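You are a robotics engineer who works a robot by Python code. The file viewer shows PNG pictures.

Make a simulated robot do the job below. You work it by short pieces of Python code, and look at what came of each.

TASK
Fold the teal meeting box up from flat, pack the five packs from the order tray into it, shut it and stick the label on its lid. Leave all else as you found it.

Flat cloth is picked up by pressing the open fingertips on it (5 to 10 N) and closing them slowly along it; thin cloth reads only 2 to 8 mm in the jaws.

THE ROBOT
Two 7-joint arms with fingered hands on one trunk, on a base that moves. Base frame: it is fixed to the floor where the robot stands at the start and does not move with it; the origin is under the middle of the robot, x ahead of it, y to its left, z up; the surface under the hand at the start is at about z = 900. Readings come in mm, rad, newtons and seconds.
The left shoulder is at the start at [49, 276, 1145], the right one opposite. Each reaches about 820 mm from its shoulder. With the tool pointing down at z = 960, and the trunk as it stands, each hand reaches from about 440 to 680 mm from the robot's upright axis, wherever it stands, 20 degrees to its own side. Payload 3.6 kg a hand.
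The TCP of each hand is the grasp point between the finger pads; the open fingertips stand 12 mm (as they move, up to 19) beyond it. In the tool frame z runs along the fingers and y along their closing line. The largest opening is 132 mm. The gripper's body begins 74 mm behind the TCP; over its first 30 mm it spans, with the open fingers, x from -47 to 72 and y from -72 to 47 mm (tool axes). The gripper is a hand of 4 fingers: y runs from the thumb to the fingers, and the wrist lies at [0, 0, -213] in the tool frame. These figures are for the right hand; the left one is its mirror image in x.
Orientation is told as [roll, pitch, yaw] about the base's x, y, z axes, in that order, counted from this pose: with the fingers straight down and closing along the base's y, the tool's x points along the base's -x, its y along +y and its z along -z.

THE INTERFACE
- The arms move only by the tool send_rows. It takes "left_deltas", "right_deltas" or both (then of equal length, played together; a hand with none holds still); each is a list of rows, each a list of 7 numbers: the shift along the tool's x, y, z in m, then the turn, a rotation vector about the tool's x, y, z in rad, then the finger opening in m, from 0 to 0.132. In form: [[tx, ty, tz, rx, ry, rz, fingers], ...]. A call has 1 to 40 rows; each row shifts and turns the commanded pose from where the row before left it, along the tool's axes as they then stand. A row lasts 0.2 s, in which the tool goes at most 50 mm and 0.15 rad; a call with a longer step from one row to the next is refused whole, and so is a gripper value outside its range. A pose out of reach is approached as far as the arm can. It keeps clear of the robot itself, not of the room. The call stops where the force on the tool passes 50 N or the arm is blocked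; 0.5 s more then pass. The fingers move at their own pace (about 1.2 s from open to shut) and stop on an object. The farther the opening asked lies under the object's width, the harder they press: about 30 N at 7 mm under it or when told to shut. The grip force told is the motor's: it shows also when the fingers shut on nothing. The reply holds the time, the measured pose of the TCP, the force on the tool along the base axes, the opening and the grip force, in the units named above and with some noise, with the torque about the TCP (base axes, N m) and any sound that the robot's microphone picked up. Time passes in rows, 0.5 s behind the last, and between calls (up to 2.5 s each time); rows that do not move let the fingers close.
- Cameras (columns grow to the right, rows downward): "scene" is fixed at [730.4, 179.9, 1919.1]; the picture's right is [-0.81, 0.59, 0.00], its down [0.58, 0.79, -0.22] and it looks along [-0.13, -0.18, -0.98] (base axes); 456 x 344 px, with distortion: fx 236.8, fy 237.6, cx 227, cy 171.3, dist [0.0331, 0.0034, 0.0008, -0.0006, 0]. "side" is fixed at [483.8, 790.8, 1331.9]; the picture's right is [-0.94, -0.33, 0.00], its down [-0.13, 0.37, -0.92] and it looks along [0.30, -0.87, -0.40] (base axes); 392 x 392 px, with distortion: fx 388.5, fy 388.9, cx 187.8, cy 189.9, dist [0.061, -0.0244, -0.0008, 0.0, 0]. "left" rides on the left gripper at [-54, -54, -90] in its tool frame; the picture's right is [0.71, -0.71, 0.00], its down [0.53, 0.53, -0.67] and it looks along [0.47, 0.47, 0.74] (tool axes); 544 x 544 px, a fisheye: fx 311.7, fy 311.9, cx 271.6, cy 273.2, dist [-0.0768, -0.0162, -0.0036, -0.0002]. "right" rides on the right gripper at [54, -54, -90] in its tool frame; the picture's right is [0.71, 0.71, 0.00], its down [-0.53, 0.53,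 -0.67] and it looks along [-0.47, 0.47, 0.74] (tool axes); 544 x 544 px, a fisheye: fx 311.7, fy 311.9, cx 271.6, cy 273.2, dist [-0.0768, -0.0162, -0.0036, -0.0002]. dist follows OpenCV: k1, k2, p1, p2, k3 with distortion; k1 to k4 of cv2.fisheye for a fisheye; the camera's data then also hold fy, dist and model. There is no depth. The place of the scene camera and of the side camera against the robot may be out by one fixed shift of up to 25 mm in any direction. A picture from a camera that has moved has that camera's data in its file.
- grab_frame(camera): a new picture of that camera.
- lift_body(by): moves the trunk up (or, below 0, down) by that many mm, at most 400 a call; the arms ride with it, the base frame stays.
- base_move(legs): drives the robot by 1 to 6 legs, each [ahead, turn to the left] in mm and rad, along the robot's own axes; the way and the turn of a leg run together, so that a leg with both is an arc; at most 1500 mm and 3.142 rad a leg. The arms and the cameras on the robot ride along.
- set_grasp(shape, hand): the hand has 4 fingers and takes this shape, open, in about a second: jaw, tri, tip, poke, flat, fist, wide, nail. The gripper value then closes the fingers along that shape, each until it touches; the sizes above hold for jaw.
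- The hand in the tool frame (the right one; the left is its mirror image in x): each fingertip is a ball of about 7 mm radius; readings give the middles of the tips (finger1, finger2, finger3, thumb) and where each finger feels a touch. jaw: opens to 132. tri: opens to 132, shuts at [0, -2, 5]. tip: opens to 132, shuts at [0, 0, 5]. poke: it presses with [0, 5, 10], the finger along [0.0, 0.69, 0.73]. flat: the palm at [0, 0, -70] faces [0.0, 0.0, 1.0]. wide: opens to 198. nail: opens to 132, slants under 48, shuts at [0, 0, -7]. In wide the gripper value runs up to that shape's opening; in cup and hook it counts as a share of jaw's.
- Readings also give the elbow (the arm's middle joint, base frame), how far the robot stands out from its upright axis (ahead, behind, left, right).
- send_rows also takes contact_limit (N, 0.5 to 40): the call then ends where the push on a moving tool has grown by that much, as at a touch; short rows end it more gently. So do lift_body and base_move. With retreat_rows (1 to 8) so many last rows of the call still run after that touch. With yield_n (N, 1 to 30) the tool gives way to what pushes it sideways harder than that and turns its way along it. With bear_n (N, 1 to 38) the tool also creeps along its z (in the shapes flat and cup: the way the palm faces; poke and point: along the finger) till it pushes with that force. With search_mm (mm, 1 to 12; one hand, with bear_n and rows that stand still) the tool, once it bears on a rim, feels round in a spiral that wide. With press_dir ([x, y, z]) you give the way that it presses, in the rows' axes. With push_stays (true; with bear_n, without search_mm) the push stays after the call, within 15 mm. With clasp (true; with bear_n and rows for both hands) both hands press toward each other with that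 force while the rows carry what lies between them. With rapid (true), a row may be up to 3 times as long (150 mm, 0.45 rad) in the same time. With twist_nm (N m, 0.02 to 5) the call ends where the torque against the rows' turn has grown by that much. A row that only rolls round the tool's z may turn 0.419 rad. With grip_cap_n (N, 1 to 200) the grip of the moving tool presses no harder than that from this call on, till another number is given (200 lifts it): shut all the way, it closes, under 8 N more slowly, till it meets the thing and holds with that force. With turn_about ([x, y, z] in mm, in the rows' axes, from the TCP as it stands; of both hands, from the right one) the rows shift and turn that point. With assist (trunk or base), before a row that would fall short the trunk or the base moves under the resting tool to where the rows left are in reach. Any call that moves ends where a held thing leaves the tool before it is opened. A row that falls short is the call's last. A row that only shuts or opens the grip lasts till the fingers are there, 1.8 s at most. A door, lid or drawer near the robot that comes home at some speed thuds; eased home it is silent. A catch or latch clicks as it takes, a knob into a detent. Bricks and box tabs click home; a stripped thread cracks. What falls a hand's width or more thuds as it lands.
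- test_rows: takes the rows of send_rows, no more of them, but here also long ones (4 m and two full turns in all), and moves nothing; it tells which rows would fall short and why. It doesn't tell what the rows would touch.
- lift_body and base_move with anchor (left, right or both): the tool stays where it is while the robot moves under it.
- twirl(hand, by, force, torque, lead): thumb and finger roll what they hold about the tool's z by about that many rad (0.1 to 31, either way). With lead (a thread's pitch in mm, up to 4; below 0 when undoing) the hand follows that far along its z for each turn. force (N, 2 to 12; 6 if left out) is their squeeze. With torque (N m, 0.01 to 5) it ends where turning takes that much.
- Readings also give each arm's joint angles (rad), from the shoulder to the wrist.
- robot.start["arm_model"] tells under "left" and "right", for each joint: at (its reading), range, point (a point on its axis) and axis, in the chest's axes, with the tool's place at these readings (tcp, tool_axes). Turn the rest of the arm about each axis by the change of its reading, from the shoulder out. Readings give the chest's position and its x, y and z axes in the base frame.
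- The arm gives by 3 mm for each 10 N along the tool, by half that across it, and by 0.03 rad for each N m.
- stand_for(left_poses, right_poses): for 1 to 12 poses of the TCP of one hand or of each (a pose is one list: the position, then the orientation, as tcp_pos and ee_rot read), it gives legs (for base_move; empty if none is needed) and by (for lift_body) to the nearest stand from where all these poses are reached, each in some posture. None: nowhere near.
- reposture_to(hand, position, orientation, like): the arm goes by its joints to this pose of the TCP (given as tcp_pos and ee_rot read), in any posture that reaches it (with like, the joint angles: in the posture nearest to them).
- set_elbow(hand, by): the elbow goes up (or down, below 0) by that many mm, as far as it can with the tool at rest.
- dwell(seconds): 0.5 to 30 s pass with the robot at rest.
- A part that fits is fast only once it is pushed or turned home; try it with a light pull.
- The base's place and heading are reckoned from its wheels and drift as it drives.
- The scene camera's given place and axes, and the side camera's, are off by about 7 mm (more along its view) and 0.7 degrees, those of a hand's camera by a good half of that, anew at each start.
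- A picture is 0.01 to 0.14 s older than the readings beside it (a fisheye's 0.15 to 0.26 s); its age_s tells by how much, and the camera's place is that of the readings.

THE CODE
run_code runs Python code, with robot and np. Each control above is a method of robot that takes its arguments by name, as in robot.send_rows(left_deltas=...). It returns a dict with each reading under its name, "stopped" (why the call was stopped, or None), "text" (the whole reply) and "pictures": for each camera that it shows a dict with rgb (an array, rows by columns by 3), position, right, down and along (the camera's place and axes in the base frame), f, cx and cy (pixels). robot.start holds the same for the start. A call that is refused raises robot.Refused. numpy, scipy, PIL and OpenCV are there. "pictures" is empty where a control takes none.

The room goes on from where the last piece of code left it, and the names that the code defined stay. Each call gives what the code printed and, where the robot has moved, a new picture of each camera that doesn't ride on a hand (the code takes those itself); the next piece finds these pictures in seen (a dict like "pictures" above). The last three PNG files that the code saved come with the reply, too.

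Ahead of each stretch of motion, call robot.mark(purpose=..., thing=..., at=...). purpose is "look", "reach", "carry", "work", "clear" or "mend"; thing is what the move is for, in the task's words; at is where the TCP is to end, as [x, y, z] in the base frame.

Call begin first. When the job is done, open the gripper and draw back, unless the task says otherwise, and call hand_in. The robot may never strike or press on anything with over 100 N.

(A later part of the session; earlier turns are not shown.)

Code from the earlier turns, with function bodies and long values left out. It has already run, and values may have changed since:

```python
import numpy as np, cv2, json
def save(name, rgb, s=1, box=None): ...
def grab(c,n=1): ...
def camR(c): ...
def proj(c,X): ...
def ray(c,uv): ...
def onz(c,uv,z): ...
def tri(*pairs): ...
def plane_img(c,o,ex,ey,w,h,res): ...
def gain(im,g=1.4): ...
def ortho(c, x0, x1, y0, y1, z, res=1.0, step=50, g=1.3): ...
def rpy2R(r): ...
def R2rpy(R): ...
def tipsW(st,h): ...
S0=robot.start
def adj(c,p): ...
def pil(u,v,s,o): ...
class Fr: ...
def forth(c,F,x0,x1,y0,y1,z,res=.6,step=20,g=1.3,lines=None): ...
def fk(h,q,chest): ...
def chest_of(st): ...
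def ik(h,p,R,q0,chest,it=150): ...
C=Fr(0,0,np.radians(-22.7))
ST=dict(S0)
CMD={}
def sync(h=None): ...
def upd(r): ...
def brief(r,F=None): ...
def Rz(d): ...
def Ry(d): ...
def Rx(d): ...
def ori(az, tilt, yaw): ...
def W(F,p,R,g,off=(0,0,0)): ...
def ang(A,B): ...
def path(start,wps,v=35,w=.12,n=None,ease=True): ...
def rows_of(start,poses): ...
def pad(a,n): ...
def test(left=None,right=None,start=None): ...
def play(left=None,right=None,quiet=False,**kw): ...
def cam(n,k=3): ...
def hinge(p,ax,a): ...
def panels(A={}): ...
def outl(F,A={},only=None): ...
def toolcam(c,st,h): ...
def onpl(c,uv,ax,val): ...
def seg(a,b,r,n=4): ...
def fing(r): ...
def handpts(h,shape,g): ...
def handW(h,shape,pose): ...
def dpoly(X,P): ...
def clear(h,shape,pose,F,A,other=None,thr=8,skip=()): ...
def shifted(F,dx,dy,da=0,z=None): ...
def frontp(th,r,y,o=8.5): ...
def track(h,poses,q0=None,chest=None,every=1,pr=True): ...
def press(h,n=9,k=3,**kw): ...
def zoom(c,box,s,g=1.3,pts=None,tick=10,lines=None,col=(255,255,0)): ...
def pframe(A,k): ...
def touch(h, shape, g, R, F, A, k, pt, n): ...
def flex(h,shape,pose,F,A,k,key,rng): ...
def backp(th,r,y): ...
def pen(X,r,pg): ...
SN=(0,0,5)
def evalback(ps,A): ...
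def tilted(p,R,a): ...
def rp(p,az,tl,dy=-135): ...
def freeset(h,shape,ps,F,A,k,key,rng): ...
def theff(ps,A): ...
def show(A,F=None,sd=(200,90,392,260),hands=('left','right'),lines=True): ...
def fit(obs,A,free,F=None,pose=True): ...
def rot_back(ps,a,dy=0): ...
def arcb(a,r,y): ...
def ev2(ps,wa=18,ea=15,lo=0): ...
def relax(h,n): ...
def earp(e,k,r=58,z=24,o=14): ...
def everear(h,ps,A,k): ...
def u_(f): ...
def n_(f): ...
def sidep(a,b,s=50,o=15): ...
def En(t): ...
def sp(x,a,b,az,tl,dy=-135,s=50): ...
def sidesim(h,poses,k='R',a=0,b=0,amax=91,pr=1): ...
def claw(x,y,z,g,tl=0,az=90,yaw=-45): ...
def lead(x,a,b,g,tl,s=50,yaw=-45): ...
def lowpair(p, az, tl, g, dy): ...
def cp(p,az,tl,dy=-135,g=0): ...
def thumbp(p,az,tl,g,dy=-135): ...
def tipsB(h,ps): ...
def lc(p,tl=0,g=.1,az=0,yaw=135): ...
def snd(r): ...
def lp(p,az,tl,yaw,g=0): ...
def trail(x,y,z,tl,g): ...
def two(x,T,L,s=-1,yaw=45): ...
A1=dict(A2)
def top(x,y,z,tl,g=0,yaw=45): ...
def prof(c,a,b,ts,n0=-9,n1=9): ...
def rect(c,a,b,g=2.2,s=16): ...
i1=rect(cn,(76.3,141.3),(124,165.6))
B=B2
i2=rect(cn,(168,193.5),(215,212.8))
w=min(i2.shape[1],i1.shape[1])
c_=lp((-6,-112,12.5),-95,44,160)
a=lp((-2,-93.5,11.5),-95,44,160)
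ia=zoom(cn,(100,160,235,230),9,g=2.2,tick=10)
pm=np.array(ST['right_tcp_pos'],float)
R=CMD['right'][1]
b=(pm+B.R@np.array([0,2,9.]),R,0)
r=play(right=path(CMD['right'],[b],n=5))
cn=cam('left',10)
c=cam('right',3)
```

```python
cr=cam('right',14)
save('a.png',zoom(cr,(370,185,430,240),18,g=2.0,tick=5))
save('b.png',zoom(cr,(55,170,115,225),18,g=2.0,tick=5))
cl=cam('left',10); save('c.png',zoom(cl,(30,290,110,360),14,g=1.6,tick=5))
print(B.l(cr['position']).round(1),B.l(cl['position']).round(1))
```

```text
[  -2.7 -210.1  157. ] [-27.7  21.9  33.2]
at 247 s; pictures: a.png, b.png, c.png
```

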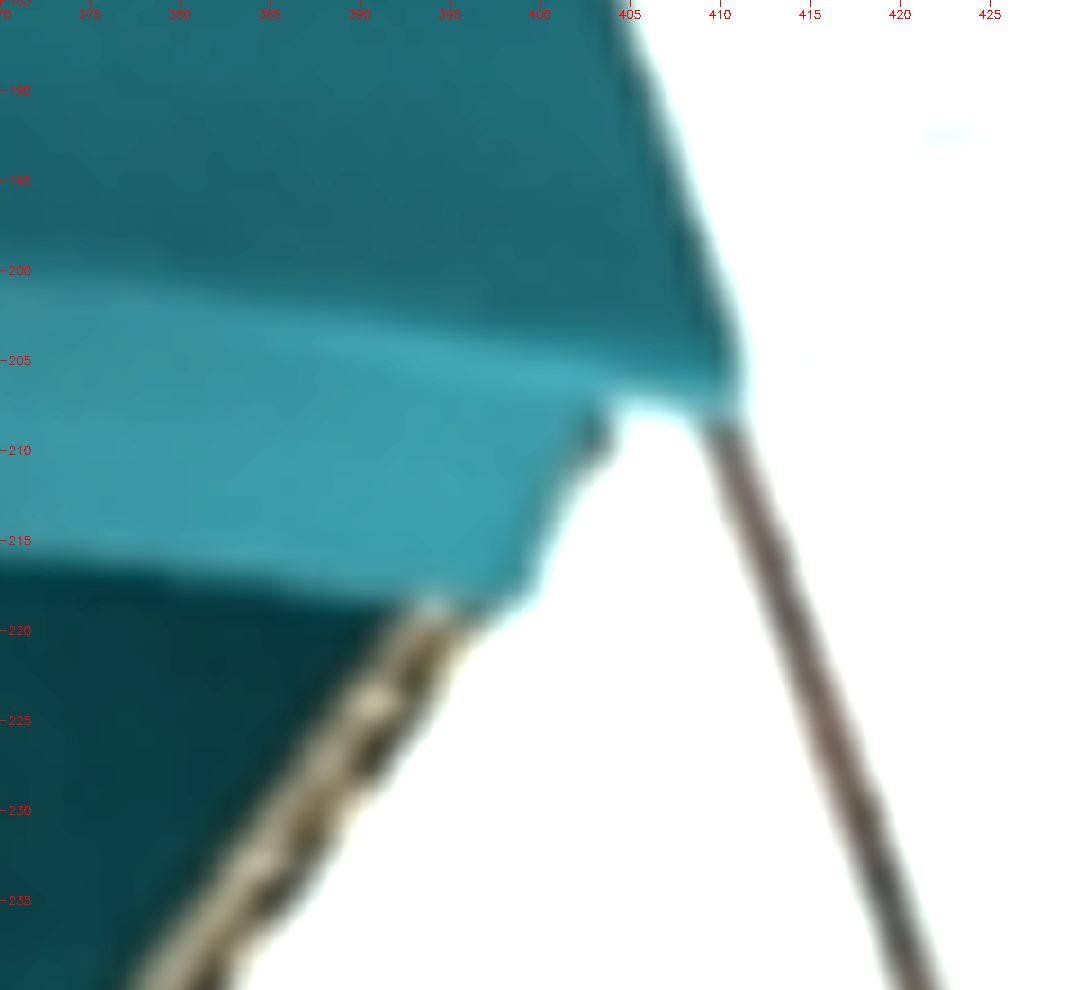

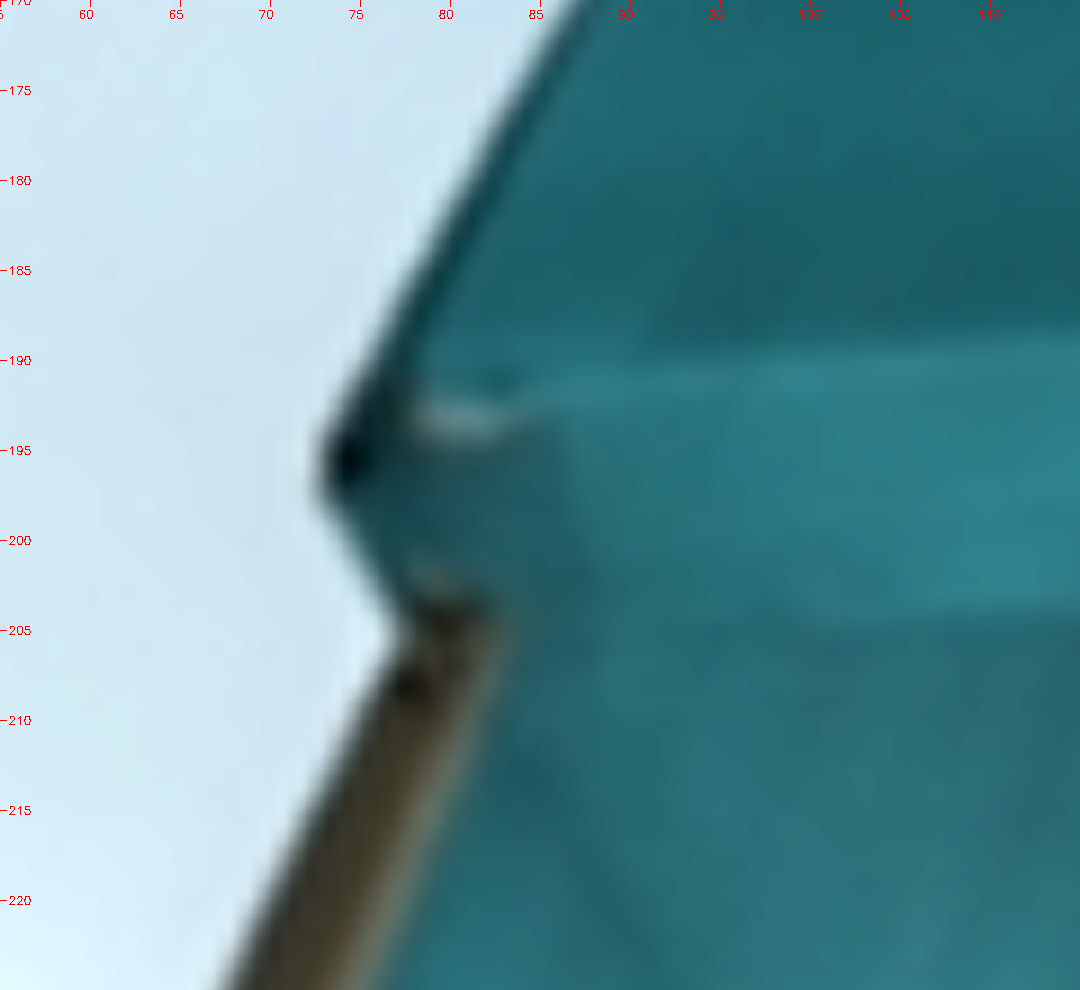

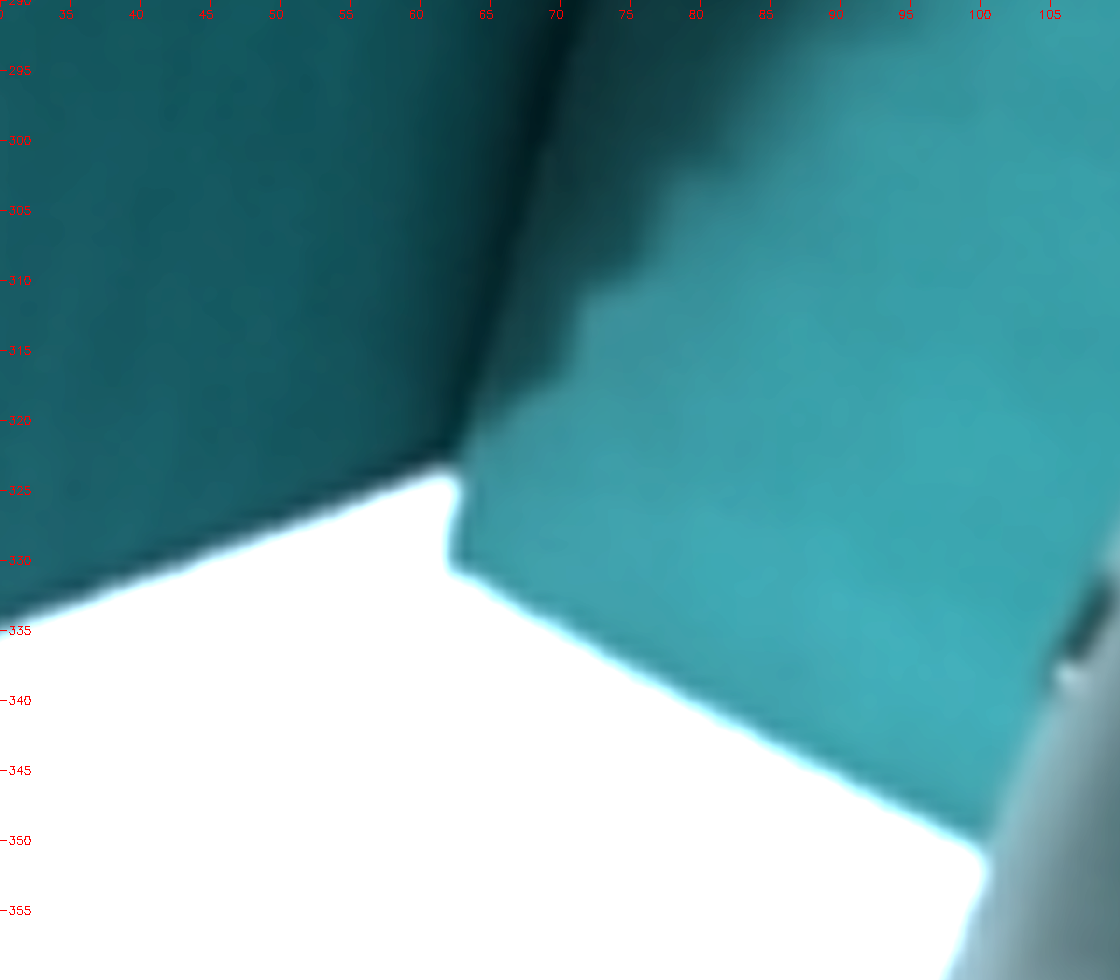

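```python
for k,v in ST.items():
    if k not in S0 or 'sound' in k or 'hear' in k: print(repr(k),':',str(v)[:200])
print(list(S0.keys()))
```

```text
"left joints allow a turn about the tool's z of" : [5.061, -0.873]
'left_touch' : [None, [2.2, 20.1, -2.7], None, None]
'stopped in row 10 (left hand)' : the force on the tool changed by as much as was asked; the commanded pose now lies on the row's line, as far along as the tool got
'left_still pressing with' : 13
"right joints allow a turn about the tool's z of" : [2.094, -4.887]
'left_mean force' : [0.54, 1.06, 8.94]
'right_mean force' : [-2.54, -9.46, 37.58]
'right_touch' : [[8.1, -1.3, 11.0], None, None, [0.8, -10.3, 12.2]]
'stopped in row 14 (right hand)' : the force on the tool changed by as much as was asked; the commanded pose now lies on the row's line, as far along as the tool got
'stopped in row 7 (right hand)' : the force on the tool changed by as much as was asked; the commanded pose now lies on the row's line, as far along as the tool got
'stopped in row 8 (right hand)' : the force on the tool changed by as much as was asked; the commanded pose now lies on the row's line, as far along as the tool got
'stopped in row 6 (right hand)' : the force on the tool changed by as much as was asked; the commanded pose now lies on the row's line, as far along as the tool got
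'stopped in row 5 (right hand)' : the held thing left the tool; the commanded pose is now the measured one
'right_still pressing with' : 38
['stopped', 'text', 'time_s', 'left_tcp_pos', 'left_ee_rot', 'left_contact_force', 'left_wrist_torque', 'left_grip_width', 'left_grasp_force', 'left_shape', 'left_fingertips', 'left_joint angles', 'left_elbow', 'right_tcp_pos', 'right_ee_rot', 'right_contact_force', 'right_wrist_torque', 'right_grip_width', 'right_grasp_force', 'right_shape', 'right_fingertips', 'right_joint angles', 'right_elbow', 'trunk travel left (down, up)', 'robot x, y, heading', 'stands out', 'chest position', 'chest axes', 'pictures', 'arm_model']
at 247 s; pictures: none, as the robot has not moved
```

```python
print('left contact earlier in B', B.l(C.w([477.2,-117.4,918.4-C.o[2]*0])+rpy2R(ST['left_ee_rot'])@np.array([2.2,20.1,-2.7])).round(1))
sync('right'); p,R,g=CMD['right']; T=tipsW(ST,'right'); low=(T[0]+T[3])/2; off=R.T@(low-p)
Rn=B.R@ori(90,17,45); tgt=B.w([-12,-108.8,86.5]); gr=(tgt-Rn@off,Rn,0)
print(clear('right','jaw',gr,B,A1,other=('left','jaw',lp((-5,-102,12.5),-95,44,160)),thr=14))
robot.mark(purpose='work',thing='tabs of the right inner panel',at=[float(x) for x in gr[0]-[0,0,4]])
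r=play(right=path(CMD['right'],[gr],n=3),quiet=True); snd(r); print(r['stopped'],B.l(tipsW(ST,'right')).round(1).tolist())
r=press('right',16,k=4); snd(r)
print('right',B.l(tipsW(ST,'right')).round(1).tolist())
cn=cam('left',10); ia=zoom(cn,(100,160,235,230),9,g=2.2,tick=10); save('a.png',ia)
c=cam('right',3); save('b.png',zoom(c,(50,80,450,320),3,g=1.8,tick=20))
```

```text
left contact earlier in B [  -9.1 -109.7   32.2]
{'outR': (6, 'tip0'), 'inR': (4, 'tip0'), 'hand': (8, 'tip2', 'f1')}
None [[-15.4, -109.0, 85.0], [-15.7, -101.7, 85.1], [-8.3, -101.2, 85.3], [-9.0, -108.4, 84.8]]
t 249.1 stopped: None
left pos [ 481.  -110.3  915.2] err [ 0.2 -0.1  0. ] rerr [-0.003  0.001  0.   ] F [ 0.1  1.5 13.1] w 0.4 30.0 q [ 0.99  0.16 -1.08  1.27 -1.74  0.95  2.18] elb [ 369.  293. 1090.]
right pos [ 469.4 -124.9  988.7] err [-0.5  1.3 -4.4] rerr [ 0.004 -0.003  0.001] F [-0.2 -1.2 16.7] w 0.0 30.6 q [ 1.9   0.92 -2.17  2.   -1.2   0.52  1.92] elb [ 368. -381. 1387.]
  > left_mean force: [-0.79, 0.79, 13.07]
  > left_still pressing with: 13
  > right_mean force: [-0.82, -0.63, 12.94]
  > right_still pressing with: 16
  > right joints allow a turn about the tool's z of: [1.745, -5.061]
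right [[-15.8, -107.8, 82.2], [-16.1, -100.4, 82.3], [-8.7, -99.9, 82.4], [-9.4, -107.2, 82.0]]
at 249 s; pictures: scene, side, a.png, b.png
```

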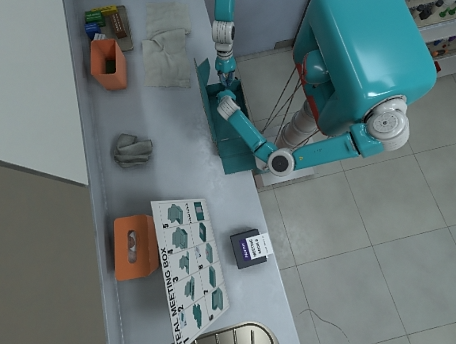

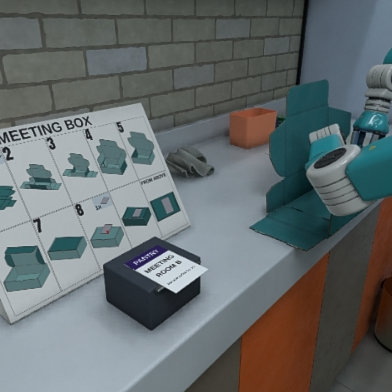

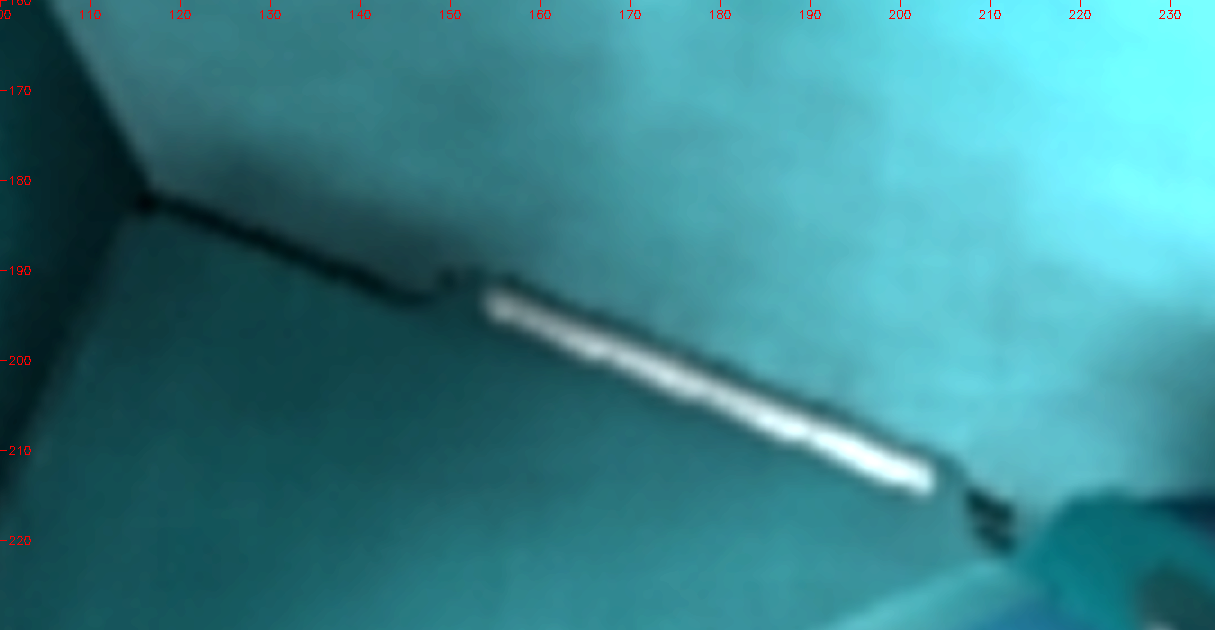

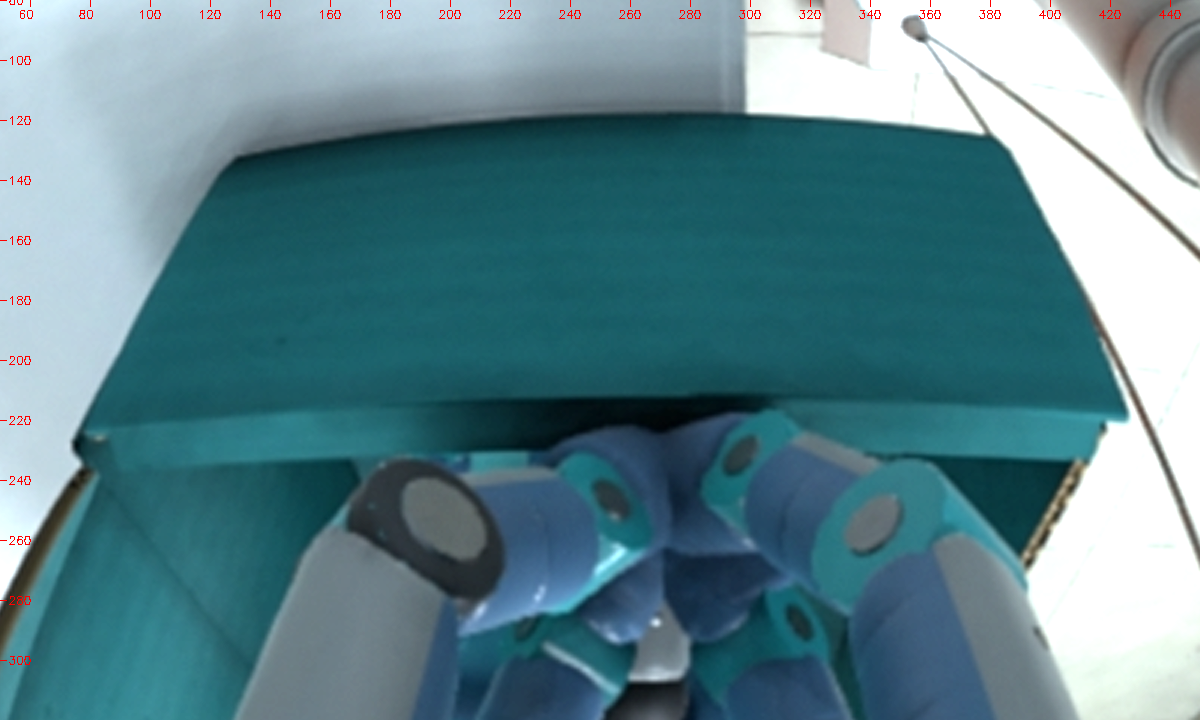

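```python
relax('left',13)
a=lp((-3,-94.5,12),-95,44,160); b=lp((-6,-104.5,12),-95,44,160)
robot.mark(purpose='work',thing='tabs of the right inner panel',at=[float(x) for x in b[0]])
r=play(left=path(CMD['left'],[a],n=2)+path(a,[b],n=8,ease=False)); snd(r)
print('right',B.l(tipsW(ST,'right')).round(1).tolist())
cn=cam('left',10); ia=zoom(cn,(100,160,235,230),9,g=2.2,tick=10)
if not r['stopped']:
    r=press('right',34,k=5); snd(r)
    print('right',B.l(tipsW(ST,'right')).round(1).tolist())
cn=cam('left',10); save('a.png',np.vstack([ia,zoom(cn,(100,160,235,230),9,g=2.2,tick=10)]))
c=cam('right',3); save('b.png',zoom(c,(50,80,450,320),3,g=1.8,tick=20))
```

```text
t 251.3 stopped: None
left pos [ 478.9 -117.7  916.8] err [ 2.7  3.2 -0.8] rerr [0.009 0.003 0.006] F [1.2 5.4 0.2] w 0.4 29.4 q [ 1.    0.15 -1.09  1.27 -1.76  0.94  2.22] elb [ 369.  285. 1087.]
right pos [ 470.3 -126.6  983.5] err [ 0.9 -1.7 -5.2] rerr [-0.005  0.003 -0.002] F [-1.7 -3.  15.5] w 0.0 30.3 q [ 1.9   0.91 -2.18  2.   -1.21  0.52  1.92] elb [ 370. -375. 1383.]
  > left_touch: [-, [1.8, 38.7, -39.5], -, -]
  > right_still pressing with: 16
  > left joints allow a turn about the tool's z of: [5.236, -0.873]
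right [[-14.8, -109.4, 77.0], [-15.1, -102.1, 77.1], [-7.7, -101.6, 77.2], [-8.4, -108.9, 76.8]]
t 252.5 stopped: None
left pos [ 478.7 -117.   915.5] err [ 2.5  3.9 -2.1] rerr [0.004 0.003 0.007] F [3.3 6.1 0.6] w 0.4 30.3 q [ 0.99  0.15 -1.08  1.27 -1.76  0.94  2.21] elb [ 367.  284. 1085.]
right pos [ 471.3 -124.4  981.8] err [ 1.9  0.6 -6.9] rerr [-0.003  0.001 -0.002] F [-4.1 -3.6 34.2] w 0.0 29.7 q [ 1.89  0.9  -2.18  1.99 -1.21  0.52  1.92] elb [ 368. -374. 1384.]
  > left_mean force: [5.39, 4.84, 0.39]
  > left_touch: [-, [1.6, 38.4, -38.7], -, -]
  > right_mean force: [-4.43, -2.06, 29.63]
  > right_still pressing with: 34
  > right joints allow a turn about the tool's z of: [1.745, -5.061]
right [[-13.1, -106.4, 75.0], [-14.2, -99.7, 75.4], [-6.8, -99.3, 75.5], [-6.6, -107.4, 74.1]]
at 253 s; pictures: scene, side, a.png, b.png
```

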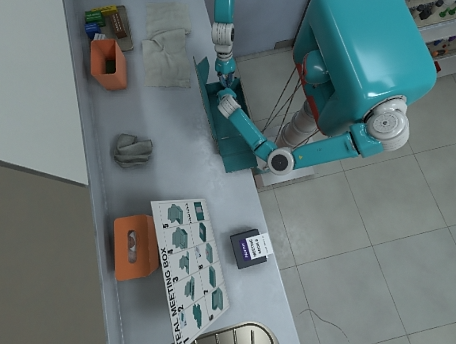

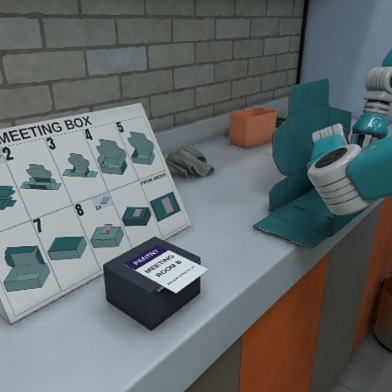

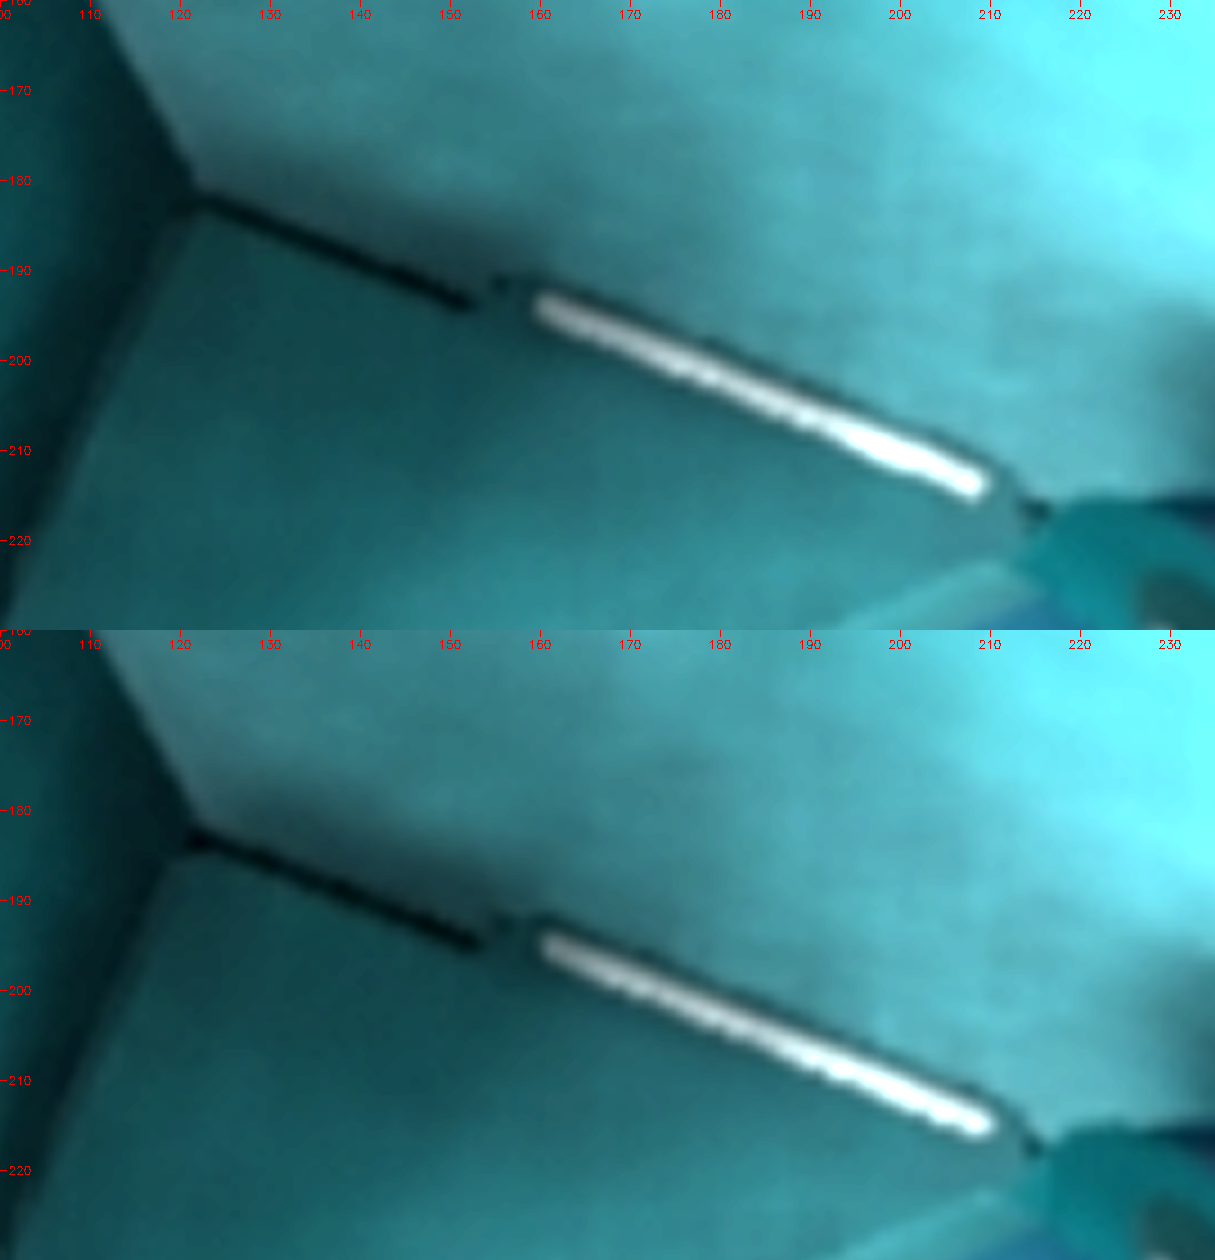

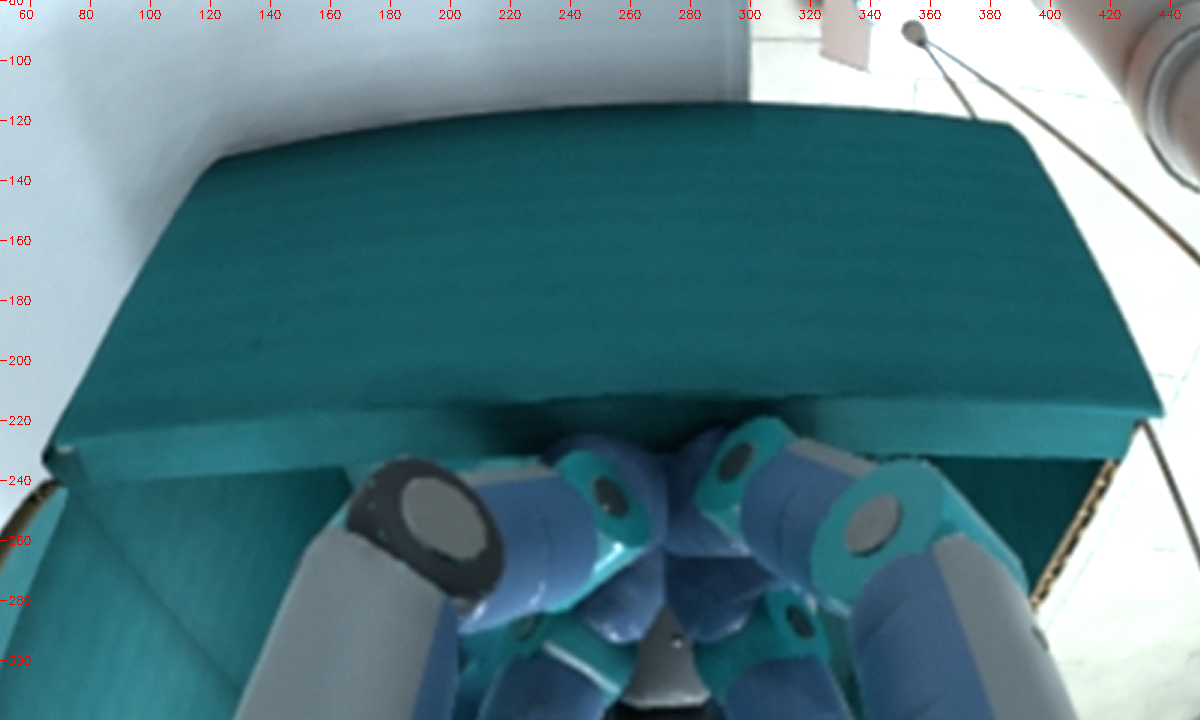

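```python
show(A1)
```

```text
at 253 s; pictures: a.png, b.png, c.png
```

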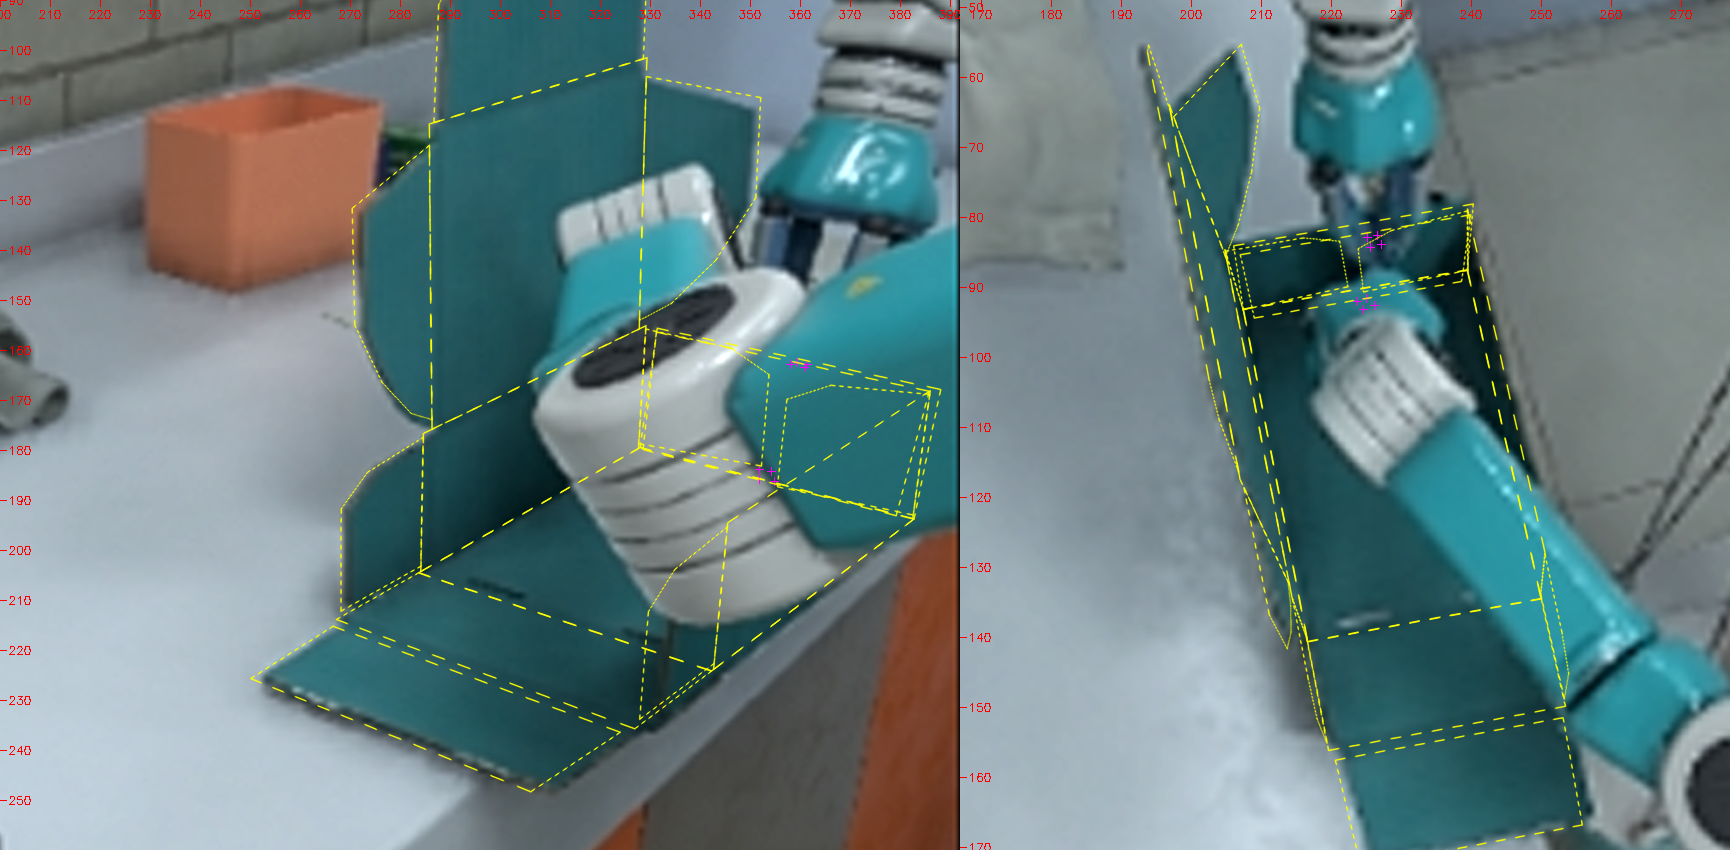

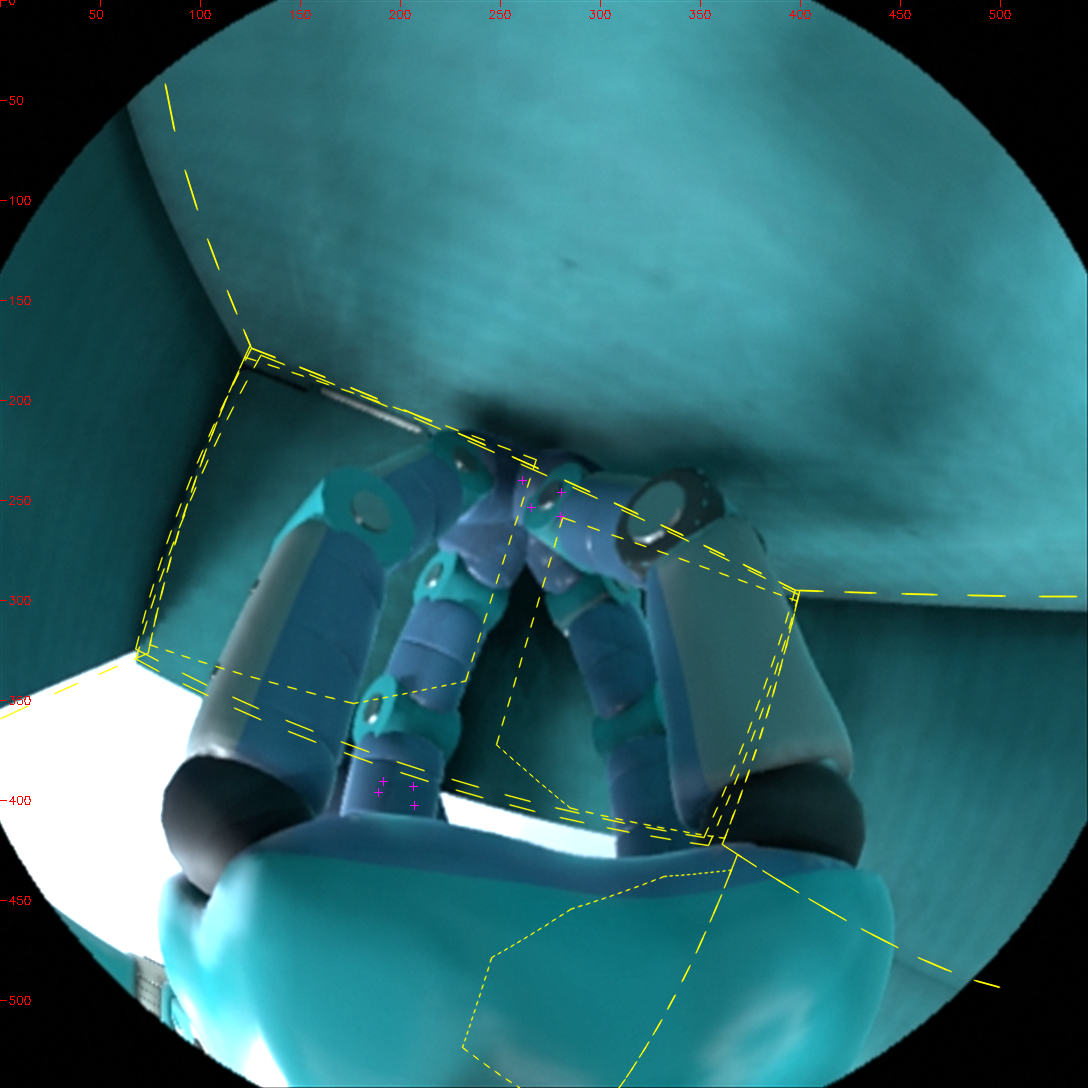

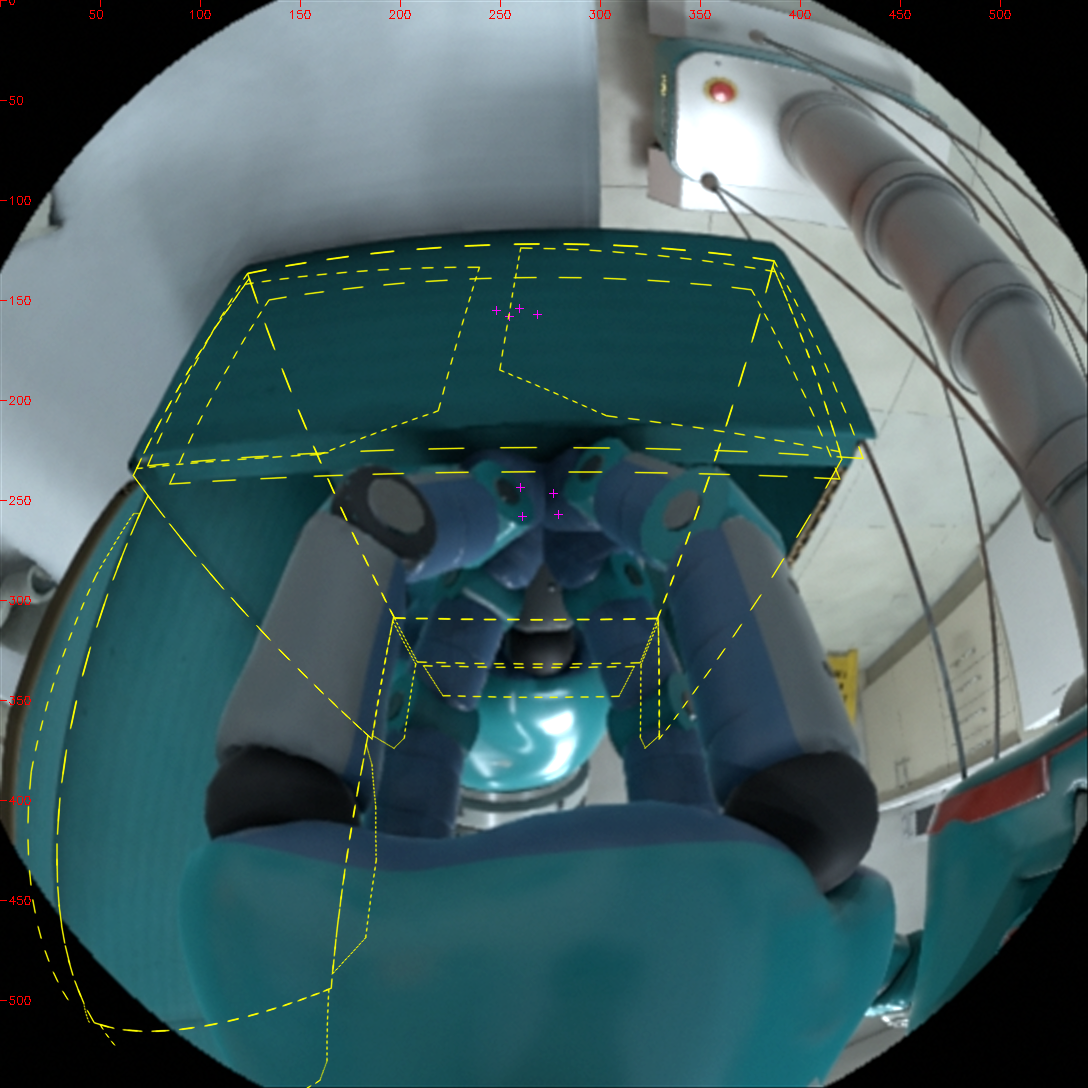

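```python
obs=[('r',246,265,'outR',1),('r',773,243,'outR',0),('r',877,436,'outR',3),('r',520,228,'outR',(0,1)),
('l',810,599,'floor',(1,2)),('l',1087,611,'floor',(1,2)),('l',127,105,'floor',(0,3)),('l',242,355,'floor',(0,3)),
('d',262,682,'inL',2),('d',548,794,'inL',3)]
B2,A2=fit(obs,A1,['outR']); Bp=B; B=B2
print('right',B.l(tipsW(ST,'right')).round(1).tolist());print('left',B.l(tipsW(ST,'left')).round(1).tolist())
print('old press point in old frame (-10.8,-113.9); left cmd',B.l(CMD['left'][0]+CMD['left'][1]@np.array(SN)).round(1))
```

```text
shift [-1.5 -4.3  0.8] {'outR': 88.5} C [485.2 -24.5 902. ] -2.0
res [[-0.6, -0.0], [1.1, 0.8], [-0.4, -0.2], [0.7, 0.0], [1.5, 0.0], [2.9, 0.0], [-3.5, 0.0], [-1.1, 0.0], [0.7, -0.8], [0.3, -0.8]]
right [[-13.0, -102.0, 75.0], [-14.0, -95.3, 75.4], [-6.6, -94.9, 75.5], [-6.6, -103.0, 74.1]]
left [[-9.2, -94.7, 8.3], [-4.6, -99.5, 11.5], [1.5, -98.7, 11.2], [-1.5, -93.8, 7.7]]
old press point in old frame (-10.8,-113.9); left cmd [  -5.9 -100.1   12. ]
at 253 s; pictures: none, as the robot has not moved
```

```python
a=lp((-2,-92,11.5),-95,44,160)
robot.mark(purpose='mend',thing='floor of the box (hold)',at=[float(x) for x in a[0]])
r=play(left=path(CMD['left'],[a],n=2),quiet=True); snd(r); print(r['stopped'])
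r=press('left',13,quiet=True); snd(r); print(r['stopped'],B.l(tipsW(ST,'left')).round(1).tolist())
pm=np.array(ST['right_tcp_pos'],float); relax('right',26); R=CMD['right'][1]
Rn=B.R@ori(90,21,45); off=np.array([2.9,-2.2,3.6])
w1=(pm+B.R@np.array([0,-1,12.]),R,0); w2=(B.w([-11,-113.6,91])-Rn@off,Rn,0)
robot.mark(purpose='mend',thing='top of the right double wall',at=[float(x) for x in w2[0]])
r=play(right=path(CMD['right'],[w1,w2],v=10)); snd(r)
print('right',B.l(tipsW(ST,'right')).round(1).tolist())
c=cam('right',3); save('b.png',zoom(c,(50,80,450,320),3,g=1.8,tick=20,lines=outl(B,A1)))
cn=cam('left',10); save('a.png',zoom(cn,(100,160,235,230),9,g=2.2,tick=10))
```

```text
None
None [[-8.2, -90.6, 8.5], [-3.6, -95.3, 11.8], [2.5, -94.5, 11.5], [-0.5, -89.6, 7.9]]
t 255.7 stopped: None
left pos [ 481.5 -114.9  914.4] err [ 1.7 -2.  -1.3] rerr [ 0.001  0.005 -0.003] F [-1.6  2.2 13.1] w 0.4 30.2 q [ 0.99  0.16 -1.08  1.28 -1.76  0.93  2.21] elb [ 368.  290. 1086.]
right pos [ 467.6 -139.3  995.4] err [-3.2 -3.8 -2.3] rerr [-0.001 -0.002  0.   ] F [-0.9 -0.6 -0.1] w 0.0 30.0 q [ 1.86  1.02 -2.14  2.03 -1.17  0.52  1.81] elb [ 352. -407. 1380.]
  > left_still pressing with: 13
  > right joints allow a turn about the tool's z of: [1.92, -4.887]
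right [[-17.8, -117.6, 88.6], [-17.3, -110.1, 89.3], [-9.8, -109.7, 89.5], [-9.7, -117.7, 87.5]]
at 256 s; pictures: scene, side, b.png, a.png
```

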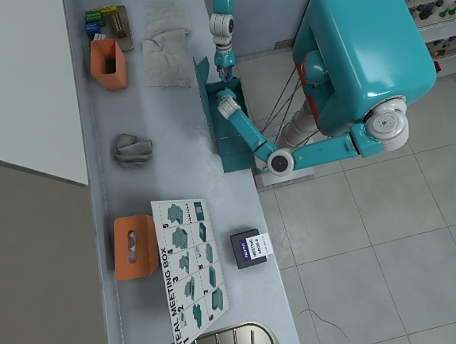

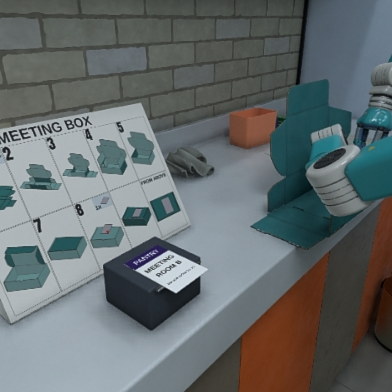

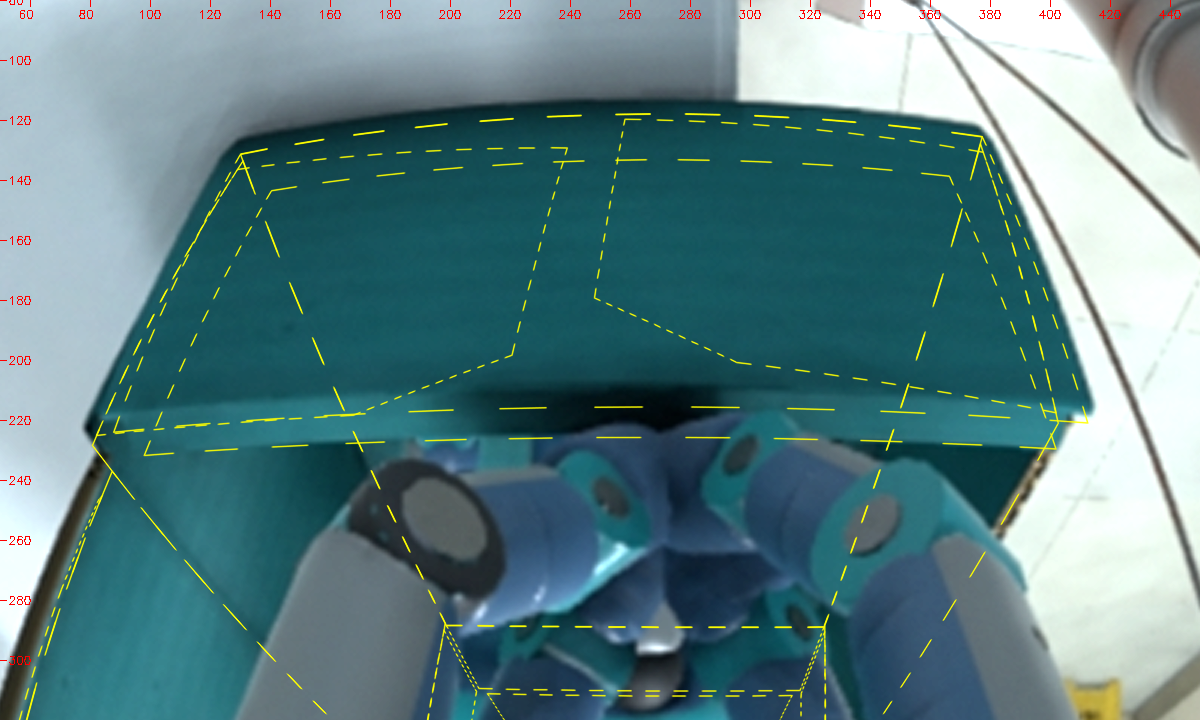

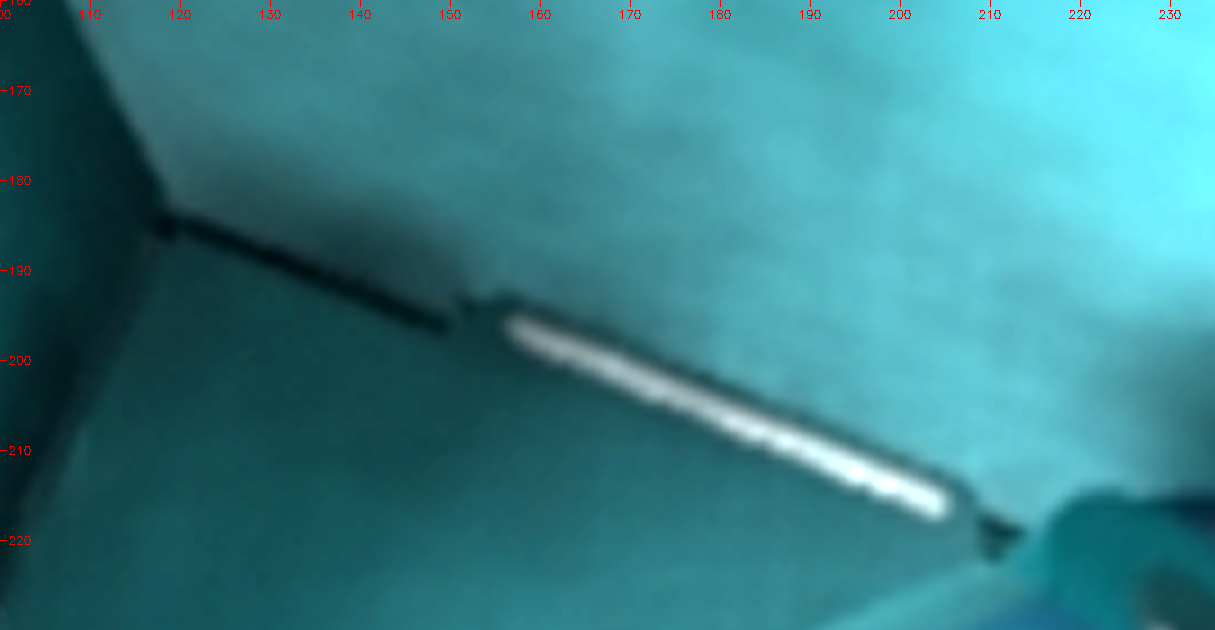

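```python
sync('right'); p,R,g=CMD['right']; gr=(p+B.R@np.array([2,1.6,-3.]),R,0)
robot.mark(purpose='work',thing='tabs of the right inner panel',at=[float(x) for x in gr[0]-[0,0,3]])
r=play(right=path(CMD['right'],[gr],n=2),quiet=True); snd(r)
r=press('right',24,k=4); snd(r)
print('right',B.l(tipsW(ST,'right')).round(1).tolist())
c=cam('right',3); save('b.png',zoom(c,(50,80,450,320),3,g=1.8,tick=20))
cn=cam('left',10); save('a.png',zoom(cn,(100,160,235,230),9,g=2.2,tick=10))
```

```text
t 257.6 stopped: None
left pos [ 481.4 -114.8  914.3] err [ 1.6 -1.9 -1.4] rerr [0.001 0.001 0.   ] F [-0.3  2.1 13.8] w 0.4 30.2 q [ 0.99  0.16 -1.08  1.28 -1.76  0.93  2.21] elb [ 367.  290. 1084.]
right pos [ 469.9 -137.2  990.6] err [ 0.3  0.6 -1.8] rerr [ 0.007 -0.008 -0.004] F [-2.6 -5.5 24. ] w 0.0 30.1 q [ 1.84  1.01 -2.13  2.01 -1.17  0.52  1.8 ] elb [ 355. -406. 1374.]
  > left_mean force: [0.05, 1.34, 12.41]
  > left_still pressing with: 13
  > right_mean force: [-2.66, -2.42, 15.9]
  > right_still pressing with: 24
  > right joints allow a turn about the tool's z of: [2.094, -4.887]
right [[-15.5, -115.3, 83.7], [-15.0, -107.8, 84.5], [-7.5, -107.4, 84.8], [-7.8, -114.3, 83.8]]
at 258 s; pictures: scene, side, b.png, a.png
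```

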